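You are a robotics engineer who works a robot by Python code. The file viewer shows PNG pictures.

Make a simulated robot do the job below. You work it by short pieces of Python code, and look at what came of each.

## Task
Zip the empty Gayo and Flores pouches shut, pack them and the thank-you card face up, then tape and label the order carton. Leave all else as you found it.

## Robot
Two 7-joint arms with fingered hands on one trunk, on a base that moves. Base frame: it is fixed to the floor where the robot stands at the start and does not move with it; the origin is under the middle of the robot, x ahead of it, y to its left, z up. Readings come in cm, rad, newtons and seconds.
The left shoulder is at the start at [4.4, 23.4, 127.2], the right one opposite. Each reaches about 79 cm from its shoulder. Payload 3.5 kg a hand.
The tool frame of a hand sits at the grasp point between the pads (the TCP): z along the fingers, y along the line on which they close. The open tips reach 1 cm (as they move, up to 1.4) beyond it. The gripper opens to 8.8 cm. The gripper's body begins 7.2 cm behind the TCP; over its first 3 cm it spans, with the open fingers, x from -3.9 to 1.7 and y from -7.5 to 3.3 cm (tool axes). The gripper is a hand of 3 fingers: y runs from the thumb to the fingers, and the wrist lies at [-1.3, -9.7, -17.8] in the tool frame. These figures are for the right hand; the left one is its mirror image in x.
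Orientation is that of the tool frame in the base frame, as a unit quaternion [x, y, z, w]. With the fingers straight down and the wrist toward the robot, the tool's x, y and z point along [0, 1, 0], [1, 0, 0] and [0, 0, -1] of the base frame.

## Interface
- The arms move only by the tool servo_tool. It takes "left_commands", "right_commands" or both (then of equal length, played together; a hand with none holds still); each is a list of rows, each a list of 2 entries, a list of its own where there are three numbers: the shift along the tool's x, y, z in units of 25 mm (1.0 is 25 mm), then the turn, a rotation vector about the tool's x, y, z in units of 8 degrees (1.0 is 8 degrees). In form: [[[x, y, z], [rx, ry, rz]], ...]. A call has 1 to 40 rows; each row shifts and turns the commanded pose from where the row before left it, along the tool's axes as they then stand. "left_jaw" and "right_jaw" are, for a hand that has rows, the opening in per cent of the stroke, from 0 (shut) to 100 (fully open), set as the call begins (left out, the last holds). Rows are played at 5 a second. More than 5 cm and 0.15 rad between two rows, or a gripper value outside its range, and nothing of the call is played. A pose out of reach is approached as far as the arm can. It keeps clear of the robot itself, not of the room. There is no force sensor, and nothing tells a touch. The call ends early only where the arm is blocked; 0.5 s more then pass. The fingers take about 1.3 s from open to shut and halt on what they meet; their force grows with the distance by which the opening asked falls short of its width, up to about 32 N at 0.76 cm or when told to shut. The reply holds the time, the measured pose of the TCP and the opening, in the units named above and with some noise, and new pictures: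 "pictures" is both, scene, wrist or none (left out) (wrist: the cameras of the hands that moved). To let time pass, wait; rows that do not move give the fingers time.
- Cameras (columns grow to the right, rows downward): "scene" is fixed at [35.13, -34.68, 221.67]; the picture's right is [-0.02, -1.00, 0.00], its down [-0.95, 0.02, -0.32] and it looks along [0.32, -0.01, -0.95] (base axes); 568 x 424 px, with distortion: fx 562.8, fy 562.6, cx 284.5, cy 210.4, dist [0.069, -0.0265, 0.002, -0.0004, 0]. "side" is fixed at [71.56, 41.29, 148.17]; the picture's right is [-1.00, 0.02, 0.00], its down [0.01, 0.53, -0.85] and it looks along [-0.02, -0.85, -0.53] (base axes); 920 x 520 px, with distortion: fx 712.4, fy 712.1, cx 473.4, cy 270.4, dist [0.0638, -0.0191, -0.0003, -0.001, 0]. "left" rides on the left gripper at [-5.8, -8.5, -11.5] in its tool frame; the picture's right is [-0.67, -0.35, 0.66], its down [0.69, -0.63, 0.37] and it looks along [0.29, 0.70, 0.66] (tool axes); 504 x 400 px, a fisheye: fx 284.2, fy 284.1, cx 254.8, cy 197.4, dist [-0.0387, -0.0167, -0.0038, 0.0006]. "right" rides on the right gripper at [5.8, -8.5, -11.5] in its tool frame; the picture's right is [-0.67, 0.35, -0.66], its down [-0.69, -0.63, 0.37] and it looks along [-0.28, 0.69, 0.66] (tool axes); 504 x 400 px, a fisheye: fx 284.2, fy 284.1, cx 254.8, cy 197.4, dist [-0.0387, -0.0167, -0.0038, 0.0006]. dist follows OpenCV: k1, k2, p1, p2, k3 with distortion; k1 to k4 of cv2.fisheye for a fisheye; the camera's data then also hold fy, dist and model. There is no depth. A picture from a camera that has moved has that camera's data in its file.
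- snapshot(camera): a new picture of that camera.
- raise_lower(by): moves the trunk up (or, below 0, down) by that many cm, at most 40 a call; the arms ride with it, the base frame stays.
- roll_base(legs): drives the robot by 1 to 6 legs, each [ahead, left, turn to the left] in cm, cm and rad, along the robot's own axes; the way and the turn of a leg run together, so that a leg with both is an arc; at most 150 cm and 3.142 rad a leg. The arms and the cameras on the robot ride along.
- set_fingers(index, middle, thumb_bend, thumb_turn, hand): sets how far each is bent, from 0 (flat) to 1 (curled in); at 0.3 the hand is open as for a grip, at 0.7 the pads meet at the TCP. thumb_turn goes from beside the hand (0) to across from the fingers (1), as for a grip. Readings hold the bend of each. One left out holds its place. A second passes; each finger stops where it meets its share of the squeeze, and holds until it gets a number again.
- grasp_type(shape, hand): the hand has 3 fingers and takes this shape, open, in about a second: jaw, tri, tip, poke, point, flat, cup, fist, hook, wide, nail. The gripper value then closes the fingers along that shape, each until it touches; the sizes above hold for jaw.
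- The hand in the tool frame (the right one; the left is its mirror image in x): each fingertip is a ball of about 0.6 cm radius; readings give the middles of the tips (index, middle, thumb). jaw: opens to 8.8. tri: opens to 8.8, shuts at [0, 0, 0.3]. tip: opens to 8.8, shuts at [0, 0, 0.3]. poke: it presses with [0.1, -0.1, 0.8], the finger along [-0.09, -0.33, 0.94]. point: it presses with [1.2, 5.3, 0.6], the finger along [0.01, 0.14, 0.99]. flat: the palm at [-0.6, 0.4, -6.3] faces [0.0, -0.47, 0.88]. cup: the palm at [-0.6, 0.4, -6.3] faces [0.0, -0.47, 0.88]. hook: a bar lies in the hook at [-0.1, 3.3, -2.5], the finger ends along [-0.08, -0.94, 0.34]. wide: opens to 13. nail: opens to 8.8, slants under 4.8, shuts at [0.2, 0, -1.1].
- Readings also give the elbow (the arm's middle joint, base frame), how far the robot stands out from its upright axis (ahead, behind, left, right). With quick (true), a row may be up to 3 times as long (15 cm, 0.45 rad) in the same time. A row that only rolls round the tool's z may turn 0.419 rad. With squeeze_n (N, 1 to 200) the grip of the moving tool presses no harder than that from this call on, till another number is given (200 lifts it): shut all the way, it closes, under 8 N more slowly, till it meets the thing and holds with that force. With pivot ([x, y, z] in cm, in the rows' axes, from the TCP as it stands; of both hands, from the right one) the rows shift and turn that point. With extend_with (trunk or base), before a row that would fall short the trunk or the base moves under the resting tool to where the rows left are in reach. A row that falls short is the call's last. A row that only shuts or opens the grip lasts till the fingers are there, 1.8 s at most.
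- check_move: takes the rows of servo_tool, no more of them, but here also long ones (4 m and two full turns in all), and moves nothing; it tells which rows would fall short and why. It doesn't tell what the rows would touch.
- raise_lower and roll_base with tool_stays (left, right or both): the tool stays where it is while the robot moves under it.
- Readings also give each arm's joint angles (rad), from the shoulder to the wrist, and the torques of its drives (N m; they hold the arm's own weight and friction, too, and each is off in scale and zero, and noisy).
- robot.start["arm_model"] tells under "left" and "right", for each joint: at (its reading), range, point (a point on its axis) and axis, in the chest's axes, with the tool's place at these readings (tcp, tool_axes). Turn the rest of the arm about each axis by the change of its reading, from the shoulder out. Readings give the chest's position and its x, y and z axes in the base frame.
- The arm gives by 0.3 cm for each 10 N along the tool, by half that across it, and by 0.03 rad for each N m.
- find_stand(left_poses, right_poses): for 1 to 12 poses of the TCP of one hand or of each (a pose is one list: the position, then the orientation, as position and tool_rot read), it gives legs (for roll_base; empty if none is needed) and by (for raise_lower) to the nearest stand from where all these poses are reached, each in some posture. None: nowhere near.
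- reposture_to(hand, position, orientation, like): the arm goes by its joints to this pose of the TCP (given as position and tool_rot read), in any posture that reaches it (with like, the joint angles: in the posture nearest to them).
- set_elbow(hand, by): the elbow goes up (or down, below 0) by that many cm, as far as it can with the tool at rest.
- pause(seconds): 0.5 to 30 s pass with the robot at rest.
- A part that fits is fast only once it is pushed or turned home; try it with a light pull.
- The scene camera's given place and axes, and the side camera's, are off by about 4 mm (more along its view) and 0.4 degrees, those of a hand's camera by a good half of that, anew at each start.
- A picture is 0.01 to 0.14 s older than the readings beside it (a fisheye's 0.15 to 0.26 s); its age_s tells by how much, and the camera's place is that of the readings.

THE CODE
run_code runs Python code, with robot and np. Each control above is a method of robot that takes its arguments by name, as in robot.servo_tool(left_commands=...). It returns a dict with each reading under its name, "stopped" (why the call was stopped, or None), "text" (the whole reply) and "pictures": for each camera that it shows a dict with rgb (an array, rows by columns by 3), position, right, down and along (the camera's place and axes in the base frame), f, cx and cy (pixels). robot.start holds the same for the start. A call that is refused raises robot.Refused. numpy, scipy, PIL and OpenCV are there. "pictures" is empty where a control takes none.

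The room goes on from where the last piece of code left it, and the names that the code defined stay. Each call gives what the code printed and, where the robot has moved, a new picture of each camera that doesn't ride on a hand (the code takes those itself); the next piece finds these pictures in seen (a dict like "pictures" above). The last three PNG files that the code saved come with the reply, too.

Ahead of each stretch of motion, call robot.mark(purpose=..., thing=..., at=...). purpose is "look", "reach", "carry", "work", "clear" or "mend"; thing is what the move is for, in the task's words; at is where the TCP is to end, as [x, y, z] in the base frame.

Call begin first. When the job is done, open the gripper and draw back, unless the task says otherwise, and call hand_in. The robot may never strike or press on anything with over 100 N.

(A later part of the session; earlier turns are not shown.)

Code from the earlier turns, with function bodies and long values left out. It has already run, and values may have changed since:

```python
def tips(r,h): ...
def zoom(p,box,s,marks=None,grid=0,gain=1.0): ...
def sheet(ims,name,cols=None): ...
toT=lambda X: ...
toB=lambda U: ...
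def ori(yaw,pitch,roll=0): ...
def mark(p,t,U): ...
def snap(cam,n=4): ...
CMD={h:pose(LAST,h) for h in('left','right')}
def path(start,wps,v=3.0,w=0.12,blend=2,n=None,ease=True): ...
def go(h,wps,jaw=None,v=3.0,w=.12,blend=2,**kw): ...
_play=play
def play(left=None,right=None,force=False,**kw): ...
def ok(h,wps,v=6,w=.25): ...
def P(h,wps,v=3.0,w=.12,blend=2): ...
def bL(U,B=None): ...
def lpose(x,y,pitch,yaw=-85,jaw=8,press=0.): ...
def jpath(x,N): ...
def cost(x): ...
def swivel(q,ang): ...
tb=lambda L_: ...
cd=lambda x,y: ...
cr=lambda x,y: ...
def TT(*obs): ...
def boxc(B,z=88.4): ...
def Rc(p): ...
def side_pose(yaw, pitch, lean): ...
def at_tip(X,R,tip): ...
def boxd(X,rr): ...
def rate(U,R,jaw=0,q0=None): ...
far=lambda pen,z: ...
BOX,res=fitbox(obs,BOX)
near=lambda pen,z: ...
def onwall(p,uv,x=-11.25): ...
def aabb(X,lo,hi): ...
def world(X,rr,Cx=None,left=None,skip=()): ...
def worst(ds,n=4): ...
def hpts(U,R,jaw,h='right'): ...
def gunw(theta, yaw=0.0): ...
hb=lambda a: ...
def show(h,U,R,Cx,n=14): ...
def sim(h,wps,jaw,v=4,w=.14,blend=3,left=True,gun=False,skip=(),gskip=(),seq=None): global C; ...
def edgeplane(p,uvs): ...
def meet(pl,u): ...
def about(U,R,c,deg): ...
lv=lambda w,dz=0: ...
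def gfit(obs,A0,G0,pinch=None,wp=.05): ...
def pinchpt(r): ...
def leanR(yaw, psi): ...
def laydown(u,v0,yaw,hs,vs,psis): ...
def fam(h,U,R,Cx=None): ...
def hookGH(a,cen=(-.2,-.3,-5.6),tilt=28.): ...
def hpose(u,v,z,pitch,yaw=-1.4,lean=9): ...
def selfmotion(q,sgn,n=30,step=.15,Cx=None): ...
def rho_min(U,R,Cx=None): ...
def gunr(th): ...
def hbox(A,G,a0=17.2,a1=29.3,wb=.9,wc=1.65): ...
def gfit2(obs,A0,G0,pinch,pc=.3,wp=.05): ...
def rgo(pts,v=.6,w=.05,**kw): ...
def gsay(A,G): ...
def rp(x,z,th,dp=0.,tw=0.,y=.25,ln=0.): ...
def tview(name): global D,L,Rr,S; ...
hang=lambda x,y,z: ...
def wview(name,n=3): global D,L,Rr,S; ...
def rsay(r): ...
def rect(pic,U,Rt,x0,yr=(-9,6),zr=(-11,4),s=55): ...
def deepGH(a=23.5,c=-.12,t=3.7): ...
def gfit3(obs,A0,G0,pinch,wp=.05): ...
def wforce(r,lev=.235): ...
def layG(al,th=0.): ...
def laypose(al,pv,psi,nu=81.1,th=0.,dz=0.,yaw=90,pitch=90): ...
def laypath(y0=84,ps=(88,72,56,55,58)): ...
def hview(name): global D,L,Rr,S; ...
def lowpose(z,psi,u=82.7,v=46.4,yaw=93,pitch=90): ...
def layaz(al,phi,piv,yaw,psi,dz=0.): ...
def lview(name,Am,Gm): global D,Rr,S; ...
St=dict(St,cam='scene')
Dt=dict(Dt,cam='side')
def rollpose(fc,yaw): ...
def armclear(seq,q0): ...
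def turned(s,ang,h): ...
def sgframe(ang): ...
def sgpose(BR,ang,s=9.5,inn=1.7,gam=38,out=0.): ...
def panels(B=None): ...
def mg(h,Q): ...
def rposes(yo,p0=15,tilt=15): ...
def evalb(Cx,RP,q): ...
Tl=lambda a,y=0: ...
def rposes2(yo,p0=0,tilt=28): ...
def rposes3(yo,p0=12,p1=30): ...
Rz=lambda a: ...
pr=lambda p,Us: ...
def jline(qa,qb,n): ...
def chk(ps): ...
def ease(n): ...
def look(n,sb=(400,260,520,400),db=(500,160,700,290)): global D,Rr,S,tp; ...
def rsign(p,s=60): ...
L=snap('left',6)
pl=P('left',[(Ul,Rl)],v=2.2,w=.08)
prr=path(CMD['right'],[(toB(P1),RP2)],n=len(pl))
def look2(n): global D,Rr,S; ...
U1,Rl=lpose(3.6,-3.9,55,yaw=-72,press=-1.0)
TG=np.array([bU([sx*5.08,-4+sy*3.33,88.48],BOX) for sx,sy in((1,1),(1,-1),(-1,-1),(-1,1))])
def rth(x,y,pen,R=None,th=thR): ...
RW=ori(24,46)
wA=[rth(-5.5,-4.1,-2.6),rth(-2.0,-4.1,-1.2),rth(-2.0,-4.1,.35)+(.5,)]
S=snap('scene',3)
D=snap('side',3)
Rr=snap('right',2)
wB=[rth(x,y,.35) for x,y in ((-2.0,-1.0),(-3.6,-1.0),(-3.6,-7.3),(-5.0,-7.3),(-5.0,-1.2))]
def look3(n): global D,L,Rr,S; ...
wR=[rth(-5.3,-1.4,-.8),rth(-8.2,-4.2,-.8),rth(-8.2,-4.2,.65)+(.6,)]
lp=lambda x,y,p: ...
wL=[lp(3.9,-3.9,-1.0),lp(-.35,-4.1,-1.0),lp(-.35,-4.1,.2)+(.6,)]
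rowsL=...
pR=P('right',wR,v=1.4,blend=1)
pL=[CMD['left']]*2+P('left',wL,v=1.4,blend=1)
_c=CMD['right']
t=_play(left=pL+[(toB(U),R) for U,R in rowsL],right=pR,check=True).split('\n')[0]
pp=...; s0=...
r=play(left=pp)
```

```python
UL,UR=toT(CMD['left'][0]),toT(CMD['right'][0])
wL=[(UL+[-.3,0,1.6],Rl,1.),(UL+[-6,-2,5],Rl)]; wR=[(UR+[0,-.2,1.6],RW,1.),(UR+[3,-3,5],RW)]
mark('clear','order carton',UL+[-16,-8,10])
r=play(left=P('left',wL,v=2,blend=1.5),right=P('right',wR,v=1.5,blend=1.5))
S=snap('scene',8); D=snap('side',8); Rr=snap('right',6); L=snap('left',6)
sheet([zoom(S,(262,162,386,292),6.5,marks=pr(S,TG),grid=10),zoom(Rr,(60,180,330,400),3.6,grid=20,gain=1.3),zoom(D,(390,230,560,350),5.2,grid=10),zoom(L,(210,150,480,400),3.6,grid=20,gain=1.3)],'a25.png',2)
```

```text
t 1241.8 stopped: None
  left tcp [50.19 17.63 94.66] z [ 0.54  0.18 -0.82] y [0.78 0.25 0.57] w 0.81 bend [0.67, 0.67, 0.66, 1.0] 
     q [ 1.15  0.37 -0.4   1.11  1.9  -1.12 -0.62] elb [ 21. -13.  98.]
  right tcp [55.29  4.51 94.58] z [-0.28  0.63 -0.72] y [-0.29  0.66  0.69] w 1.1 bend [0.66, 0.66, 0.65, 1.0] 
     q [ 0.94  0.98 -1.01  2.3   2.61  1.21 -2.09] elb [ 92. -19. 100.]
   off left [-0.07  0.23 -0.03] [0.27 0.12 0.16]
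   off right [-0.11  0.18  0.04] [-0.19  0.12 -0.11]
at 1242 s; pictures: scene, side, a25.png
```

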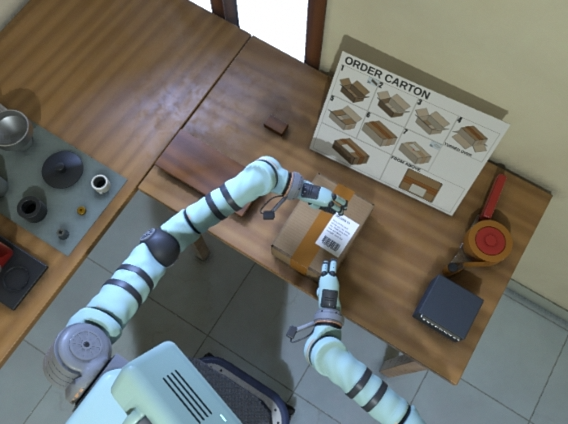

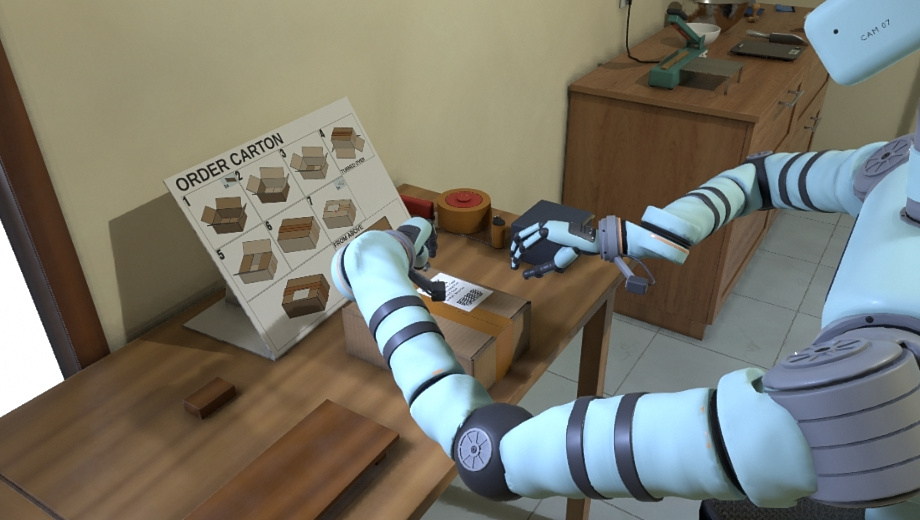

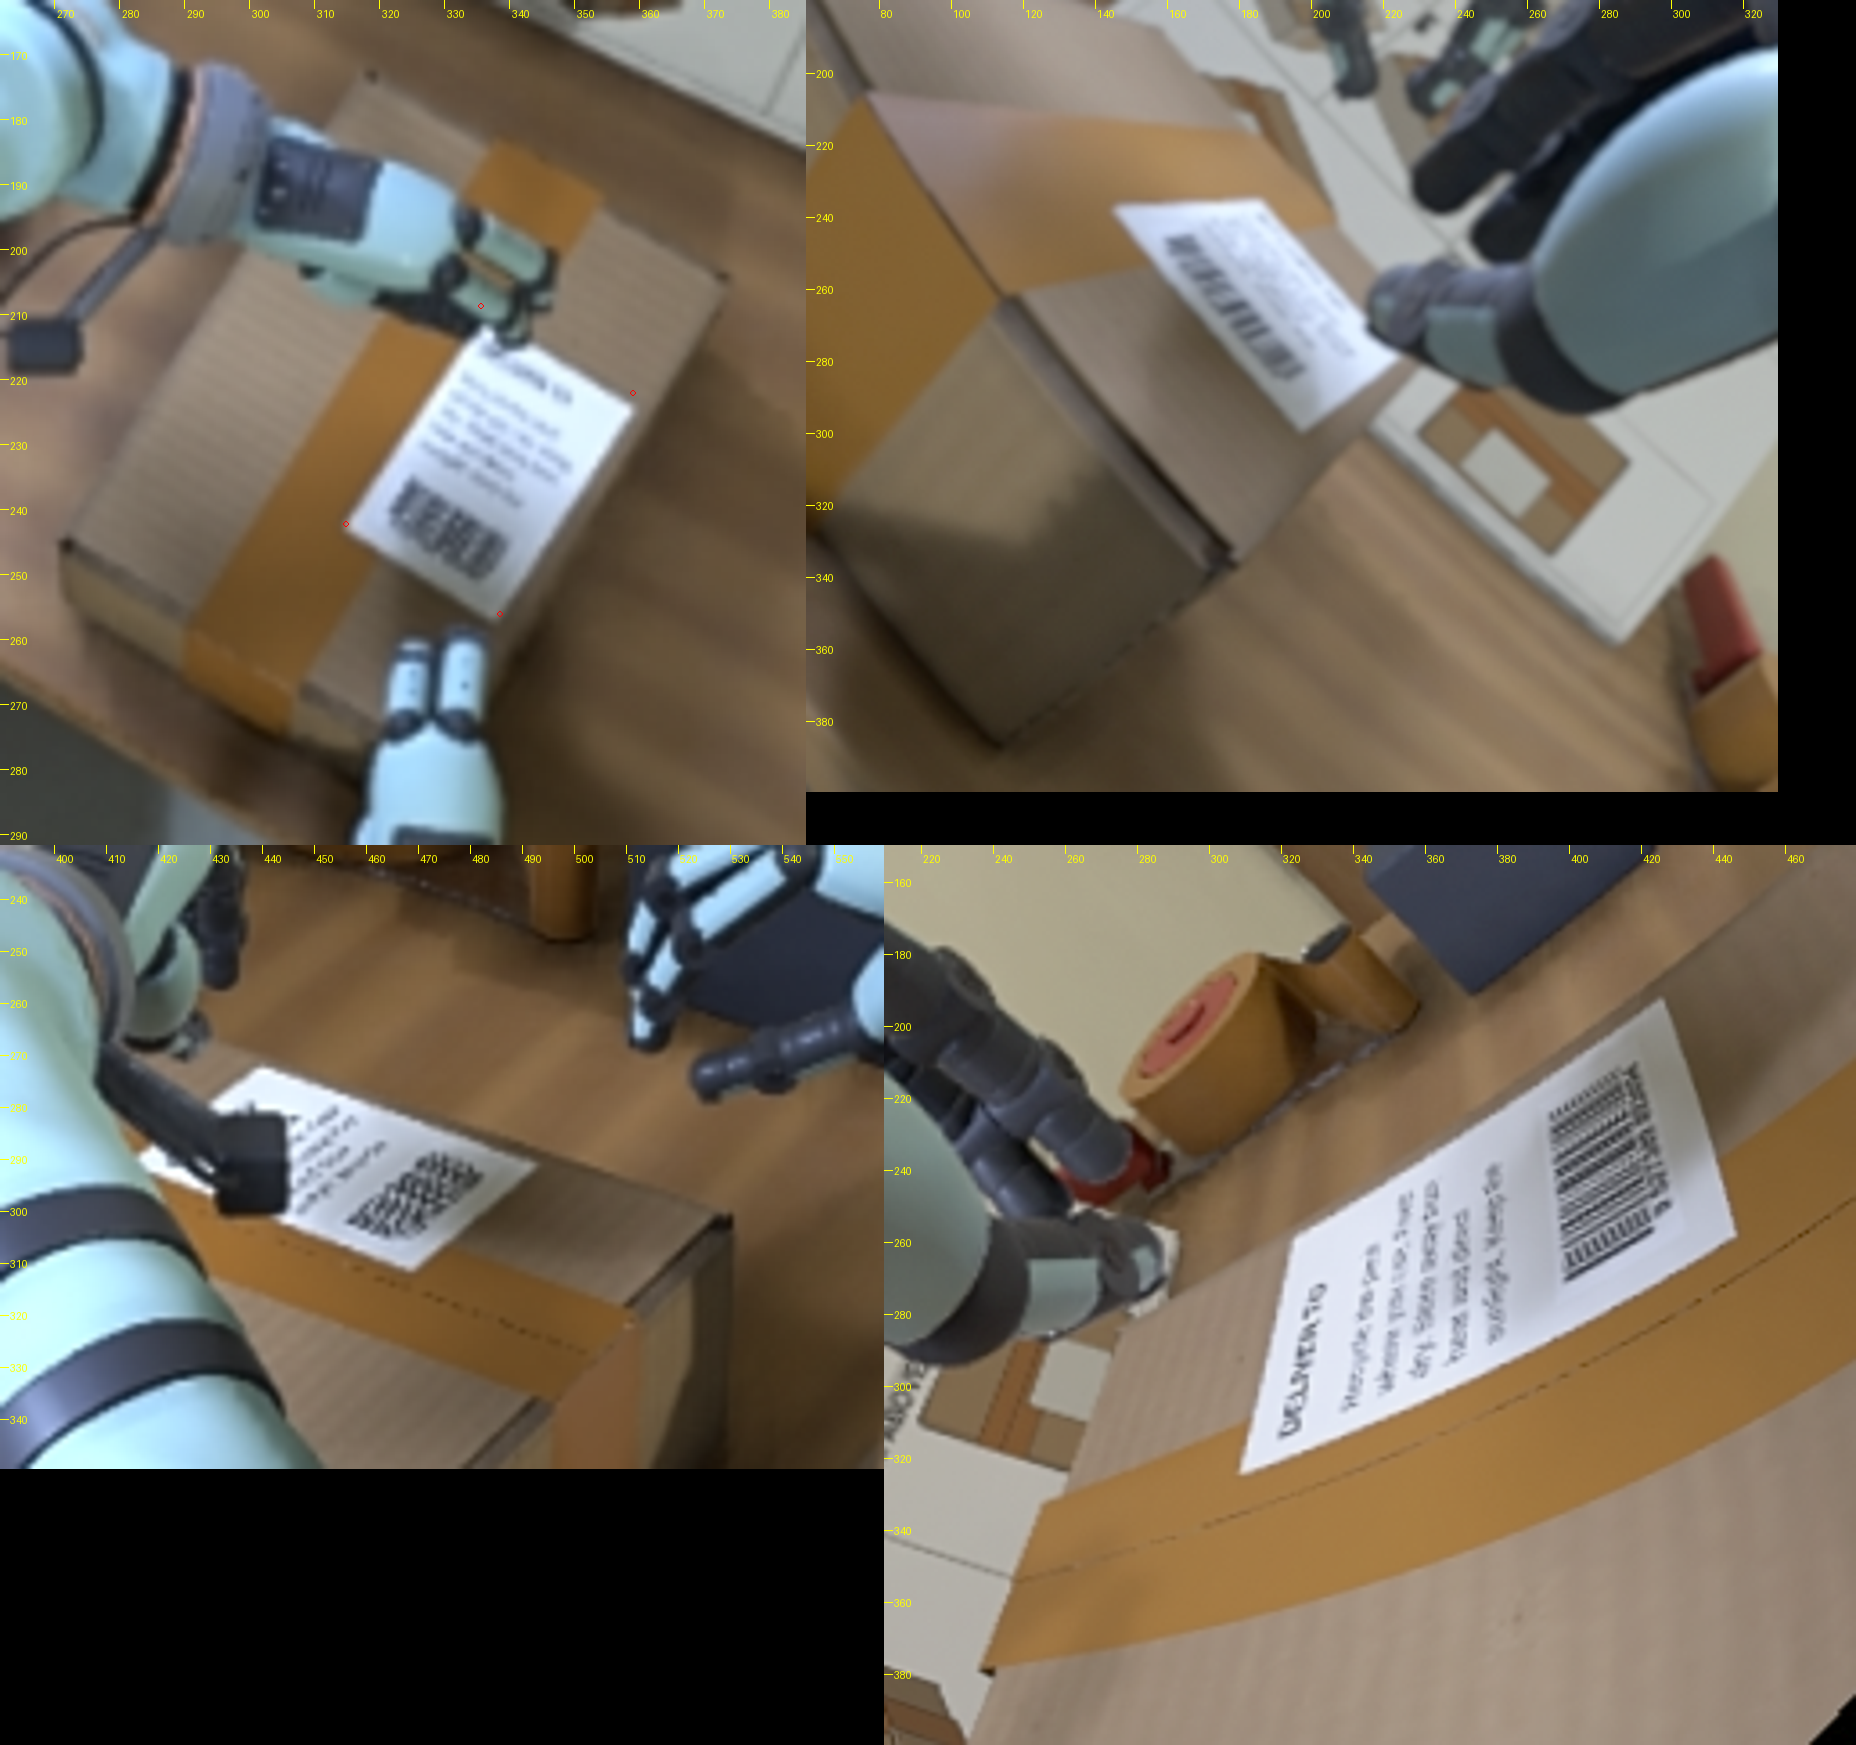

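```python
wL=[(np.array([32,8,104.]),ori(-58,52))]; wR=[(np.array([70,-1,102.]),ori(22,42))]
print(ok('left',wL),ok('right',wR)); sim('left',wL,90,v=3); sim('right',wR,90,v=3)
assert ok('left',wL)[0] and ok('right',wR)[0]
mark('clear','order carton',wR[-1][0])
pl=P('left',wL,v=3,blend=3); prr=path(CMD['right'],[(toB(wR[0][0]),wR[0][1])],n=len(pl))
r=play(left=pl,right=prr,lj=90,rj=60)
S=snap('scene',8); D=snap('side',8)
sheet([zoom(St,(0,0,568,424),1.6),zoom(S,(0,0,568,424),1.6),zoom(Dt,(0,0,920,520),.99),zoom(D,(0,0,920,520),.99),zoom(S,(262,162,386,292),4.6,marks=pr(S,TG)),zoom(D,(330,240,560,420),3.4)],'a26.png',2)
```

```text
(True, [4], 'every row is in reach') (False, [3], 'right hand would fall short: row 3 (row 3: joint 4, 5 at its end (1 is at the shoulder); short by 4.9 cm and 0.017 rad; another posture of the arm reaches the last pose; with extend_with the robot looks for a place from which the rows are in reach)')
rows 11 err 0.00 margin [1.82 0.77 2.17 0.64 0.96 1.69 2.39] end q [ 0.75  0.83 -0.07  1.87  1.88 -1.18 -0.09] max dq 0.12
 hand [('box', (3.1, 2, 0)), ('left', (11.0, 0, 1)), ('table', (11.6, 2, 0)), ('shelf', (15.5, 9, 5))]
 arm [('box', (13.0, 8, 0)), ('shelf', (14.6, 5, 0)), ('table', (15.3, 3, 1))]
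rows 9 err 7.08 margin [1.92 0.75 1.4  0.03 0.25 1.65 0.91] end q [ 0.92  1.81 -1.06  2.48  2.45  0.88 -1.32] max dq 0.14
 hand [('box', (3.2, 2, 0)), ('left', (8.9, 1, 0)), ('table', (10.9, 2, 0)), ('label', (16.3, 2, 8))]
 arm [('box', (17.9, 8, 0)), ('table', (20.1, 8, 0)), ('label', (20.5, 5, 0))]
Traceback (most recent call last):
  File "code515", line 3, in <module>
    assert ok('left',wL)[0] and ok('right',wR)[0]
           ^^^^^^^^^^^^^^^^^^^^^^^^^^^^^^^^^^^^^^
AssertionError
at 1242 s; pictures: scene, side
```

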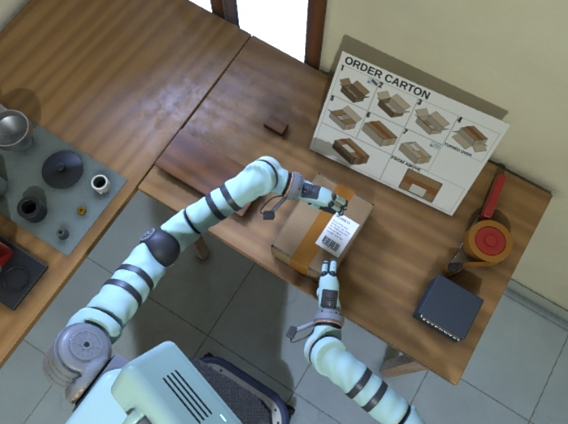

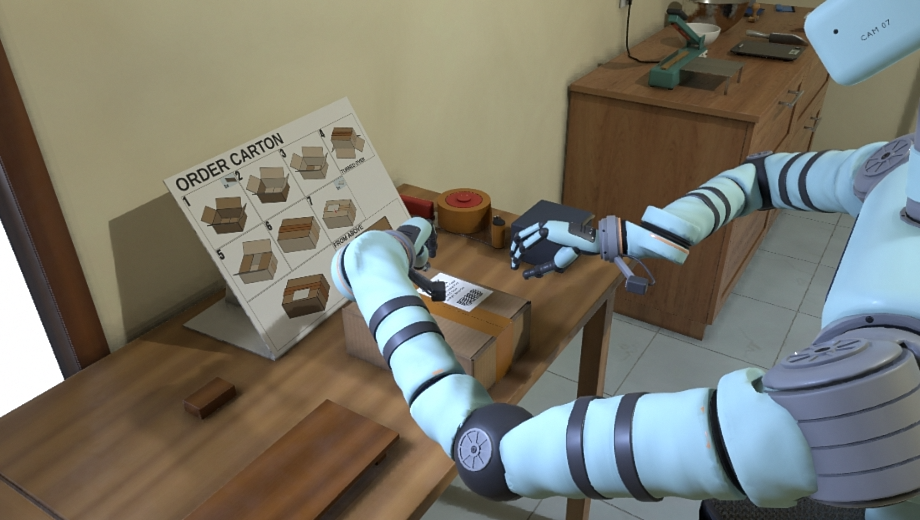

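```python
for U,y_,p_ in (([72,6,103.],38,50),([74,9,104.],38,50),([72,10,103.],30,48),([76,12,104.],35,45)):
    wR=[(np.array(U,float),ori(y_,p_))]; o=ok('right',wR); print(U,o[0])
    if o[0]: break
sim('right',wR,90,v=3); assert o[0]
mark('clear','order carton',wR[-1][0])
pl=P('left',wL,v=3,blend=3); prr=path(CMD['right'],[(toB(wR[0][0]),wR[0][1])],n=len(pl))
r=play(left=pl,right=prr,lj=90,rj=60)
S=snap('scene',8); D=snap('side',8)
sheet([zoom(St,(0,0,568,424),1.6),zoom(S,(0,0,568,424),1.6),zoom(Dt,(0,0,920,520),.99),zoom(D,(0,0,920,520),.99),zoom(S,(262,162,386,292),4.6,marks=pr(S,TG)),zoom(D,(330,240,560,420),3.4)],'a26.png',2)
```

```text
[72, 6, 103.0] True
rows 10 err 0.00 margin [1.58 0.82 1.15 0.18 0.12 1.65 0.91] end q [ 1.26  1.75 -1.24  2.15  2.19  0.09 -0.56] max dq 0.22
 hand [('box', (3.1, 2, 0)), ('left', (8.7, 1, 0)), ('table', (10.9, 2, 0)), ('disp', (13.3, 2, 7))]
 arm [('box', (17.7, 8, 0)), ('label', (19.9, 8, 4)), ('table', (20.0, 8, 0))]
t 1244.5 stopped: None
  left tcp [ 31.91   7.83 104.03] z [ 0.52  0.33 -0.79] y [0.67 0.42 0.61] w 8.04 bend [0.33, 0.34, 0.33, 0.98] 
     q [ 0.75  0.92 -0.14  1.87  1.92 -1.05 -0.14] elb [  3. -23.  99.]
  right tcp [ 71.78   6.17 103.04] z [-0.4   0.5  -0.77] y [-0.47  0.61  0.64] w 7.98 bend [0.34, 0.35, 0.33, 0.98] 
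     q [ 1.12  1.72 -1.07  2.13  2.81  0.06 -1.17] elb [100. -31. 118.]
   off left [-0.09 -0.17  0.03] [0.21 0.23 0.02]
   off right [-0.22  0.17  0.04] [-0.42 -0.02  0.08]
at 1244 s; pictures: scene, side, a26.png
```

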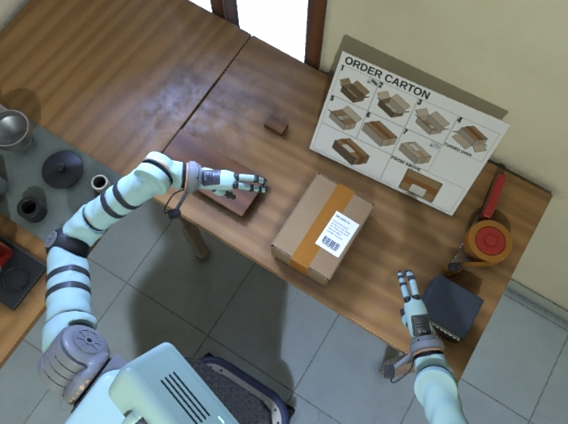

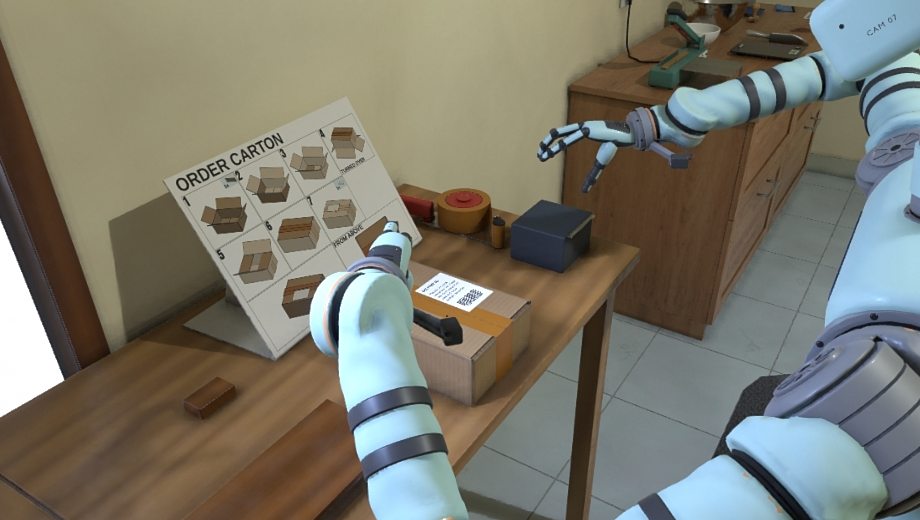

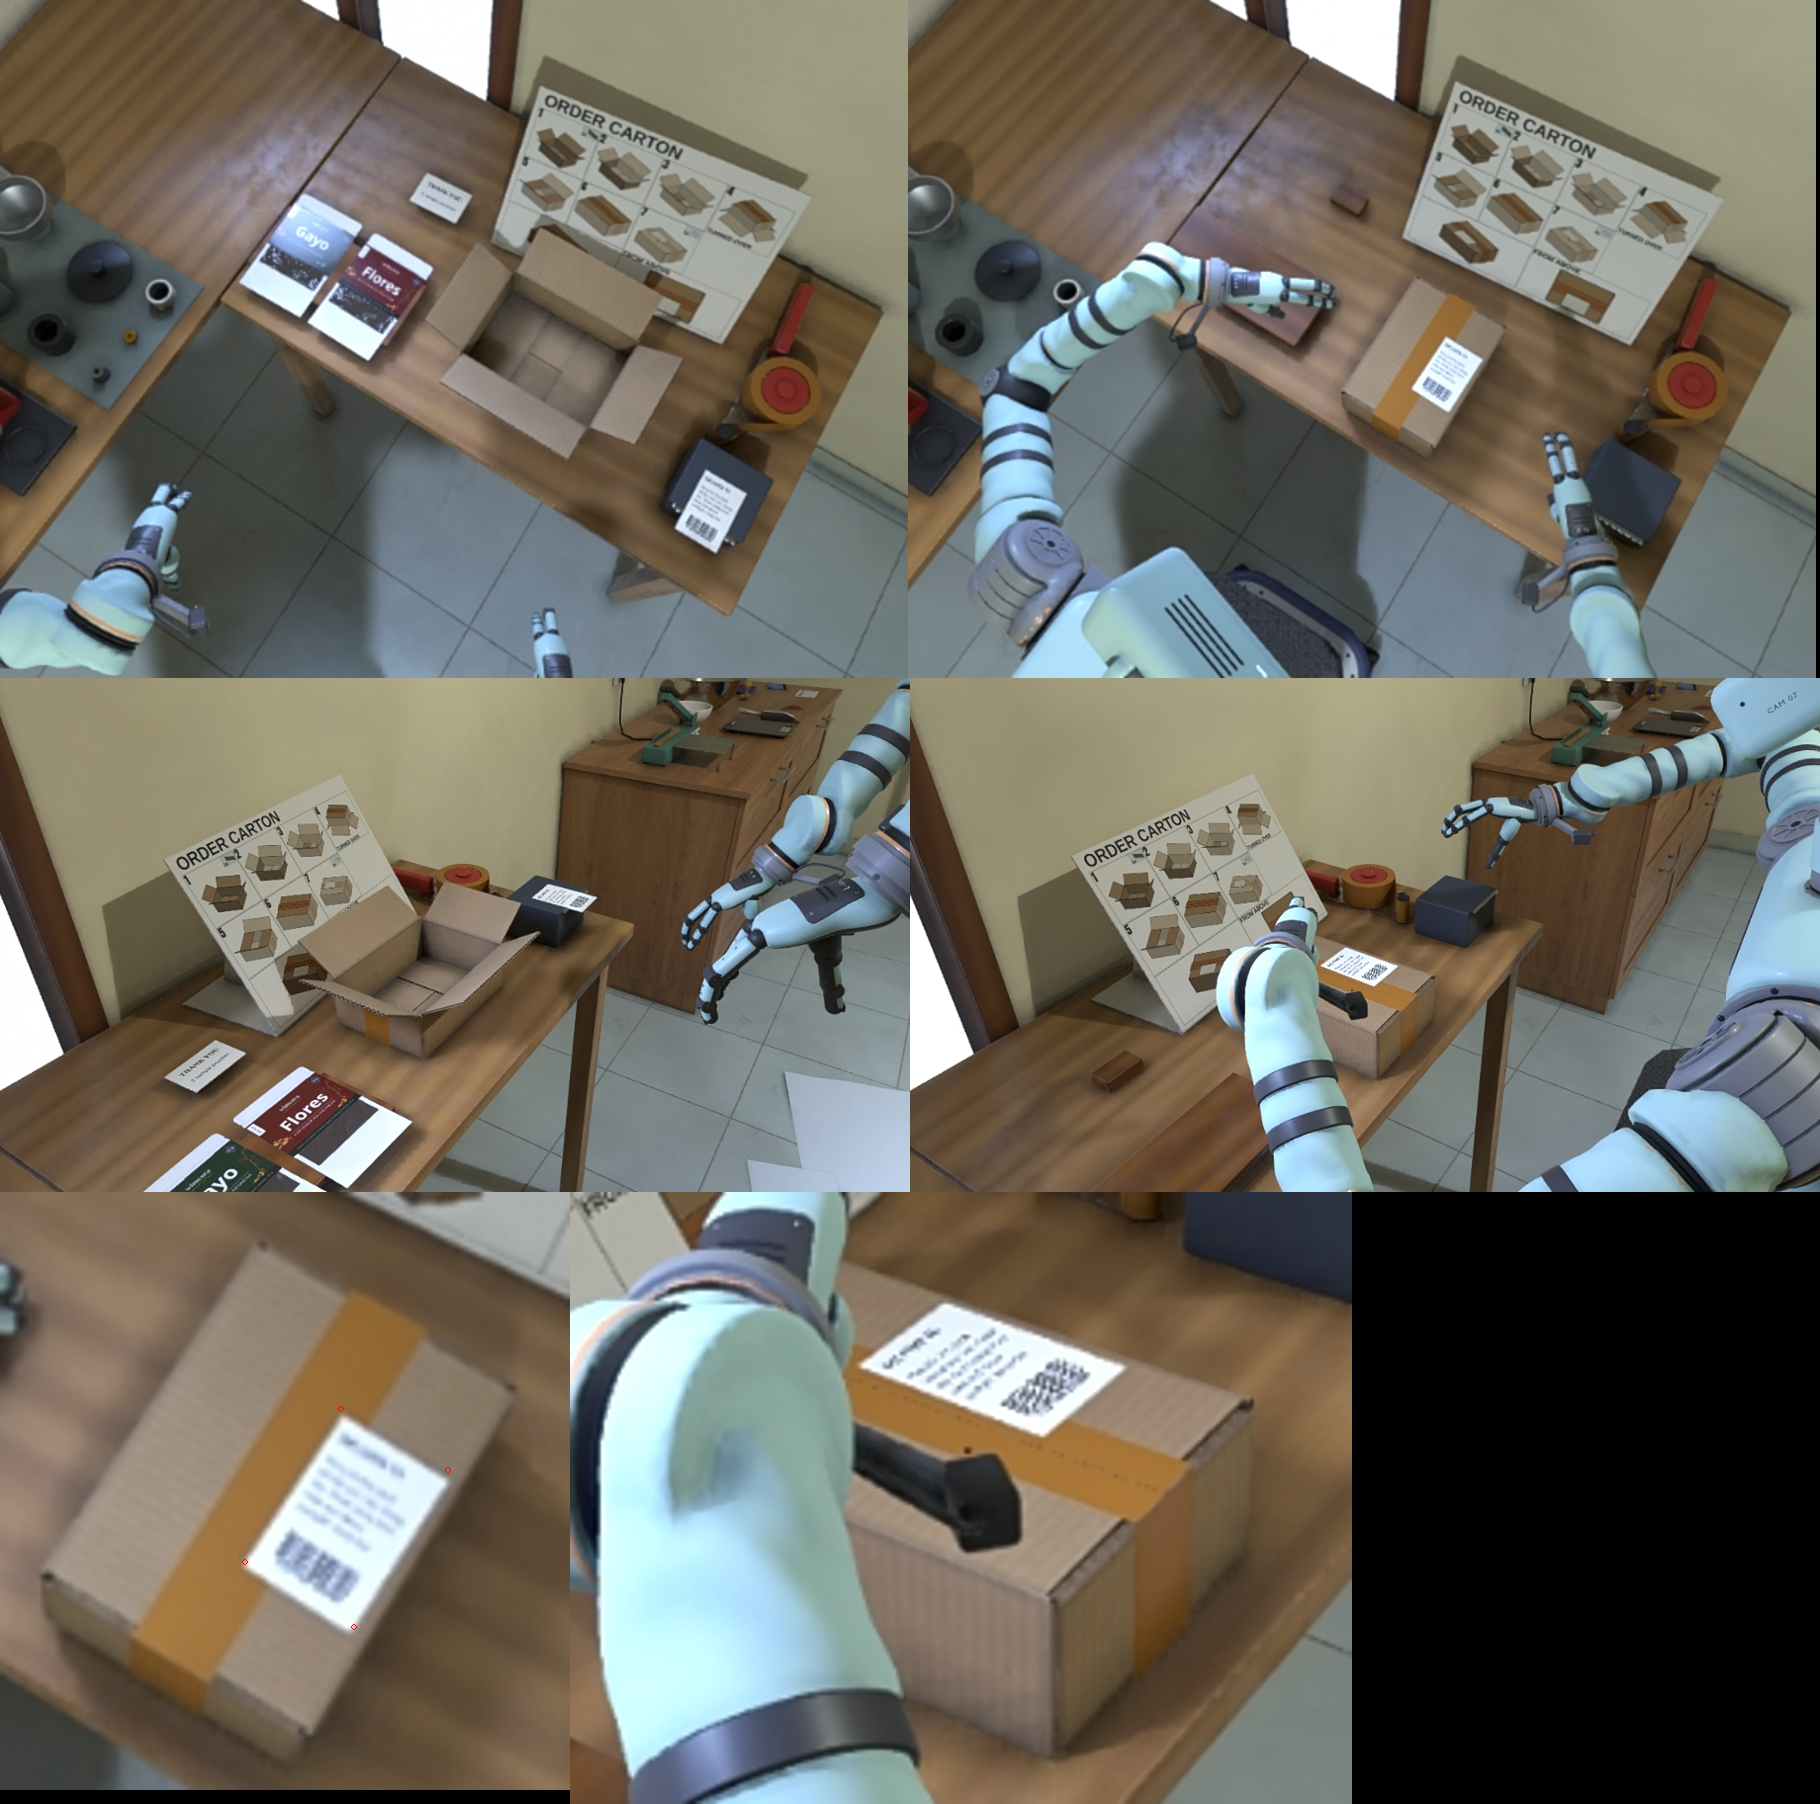

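Request:
hand_in()

```text
Handed in.
```

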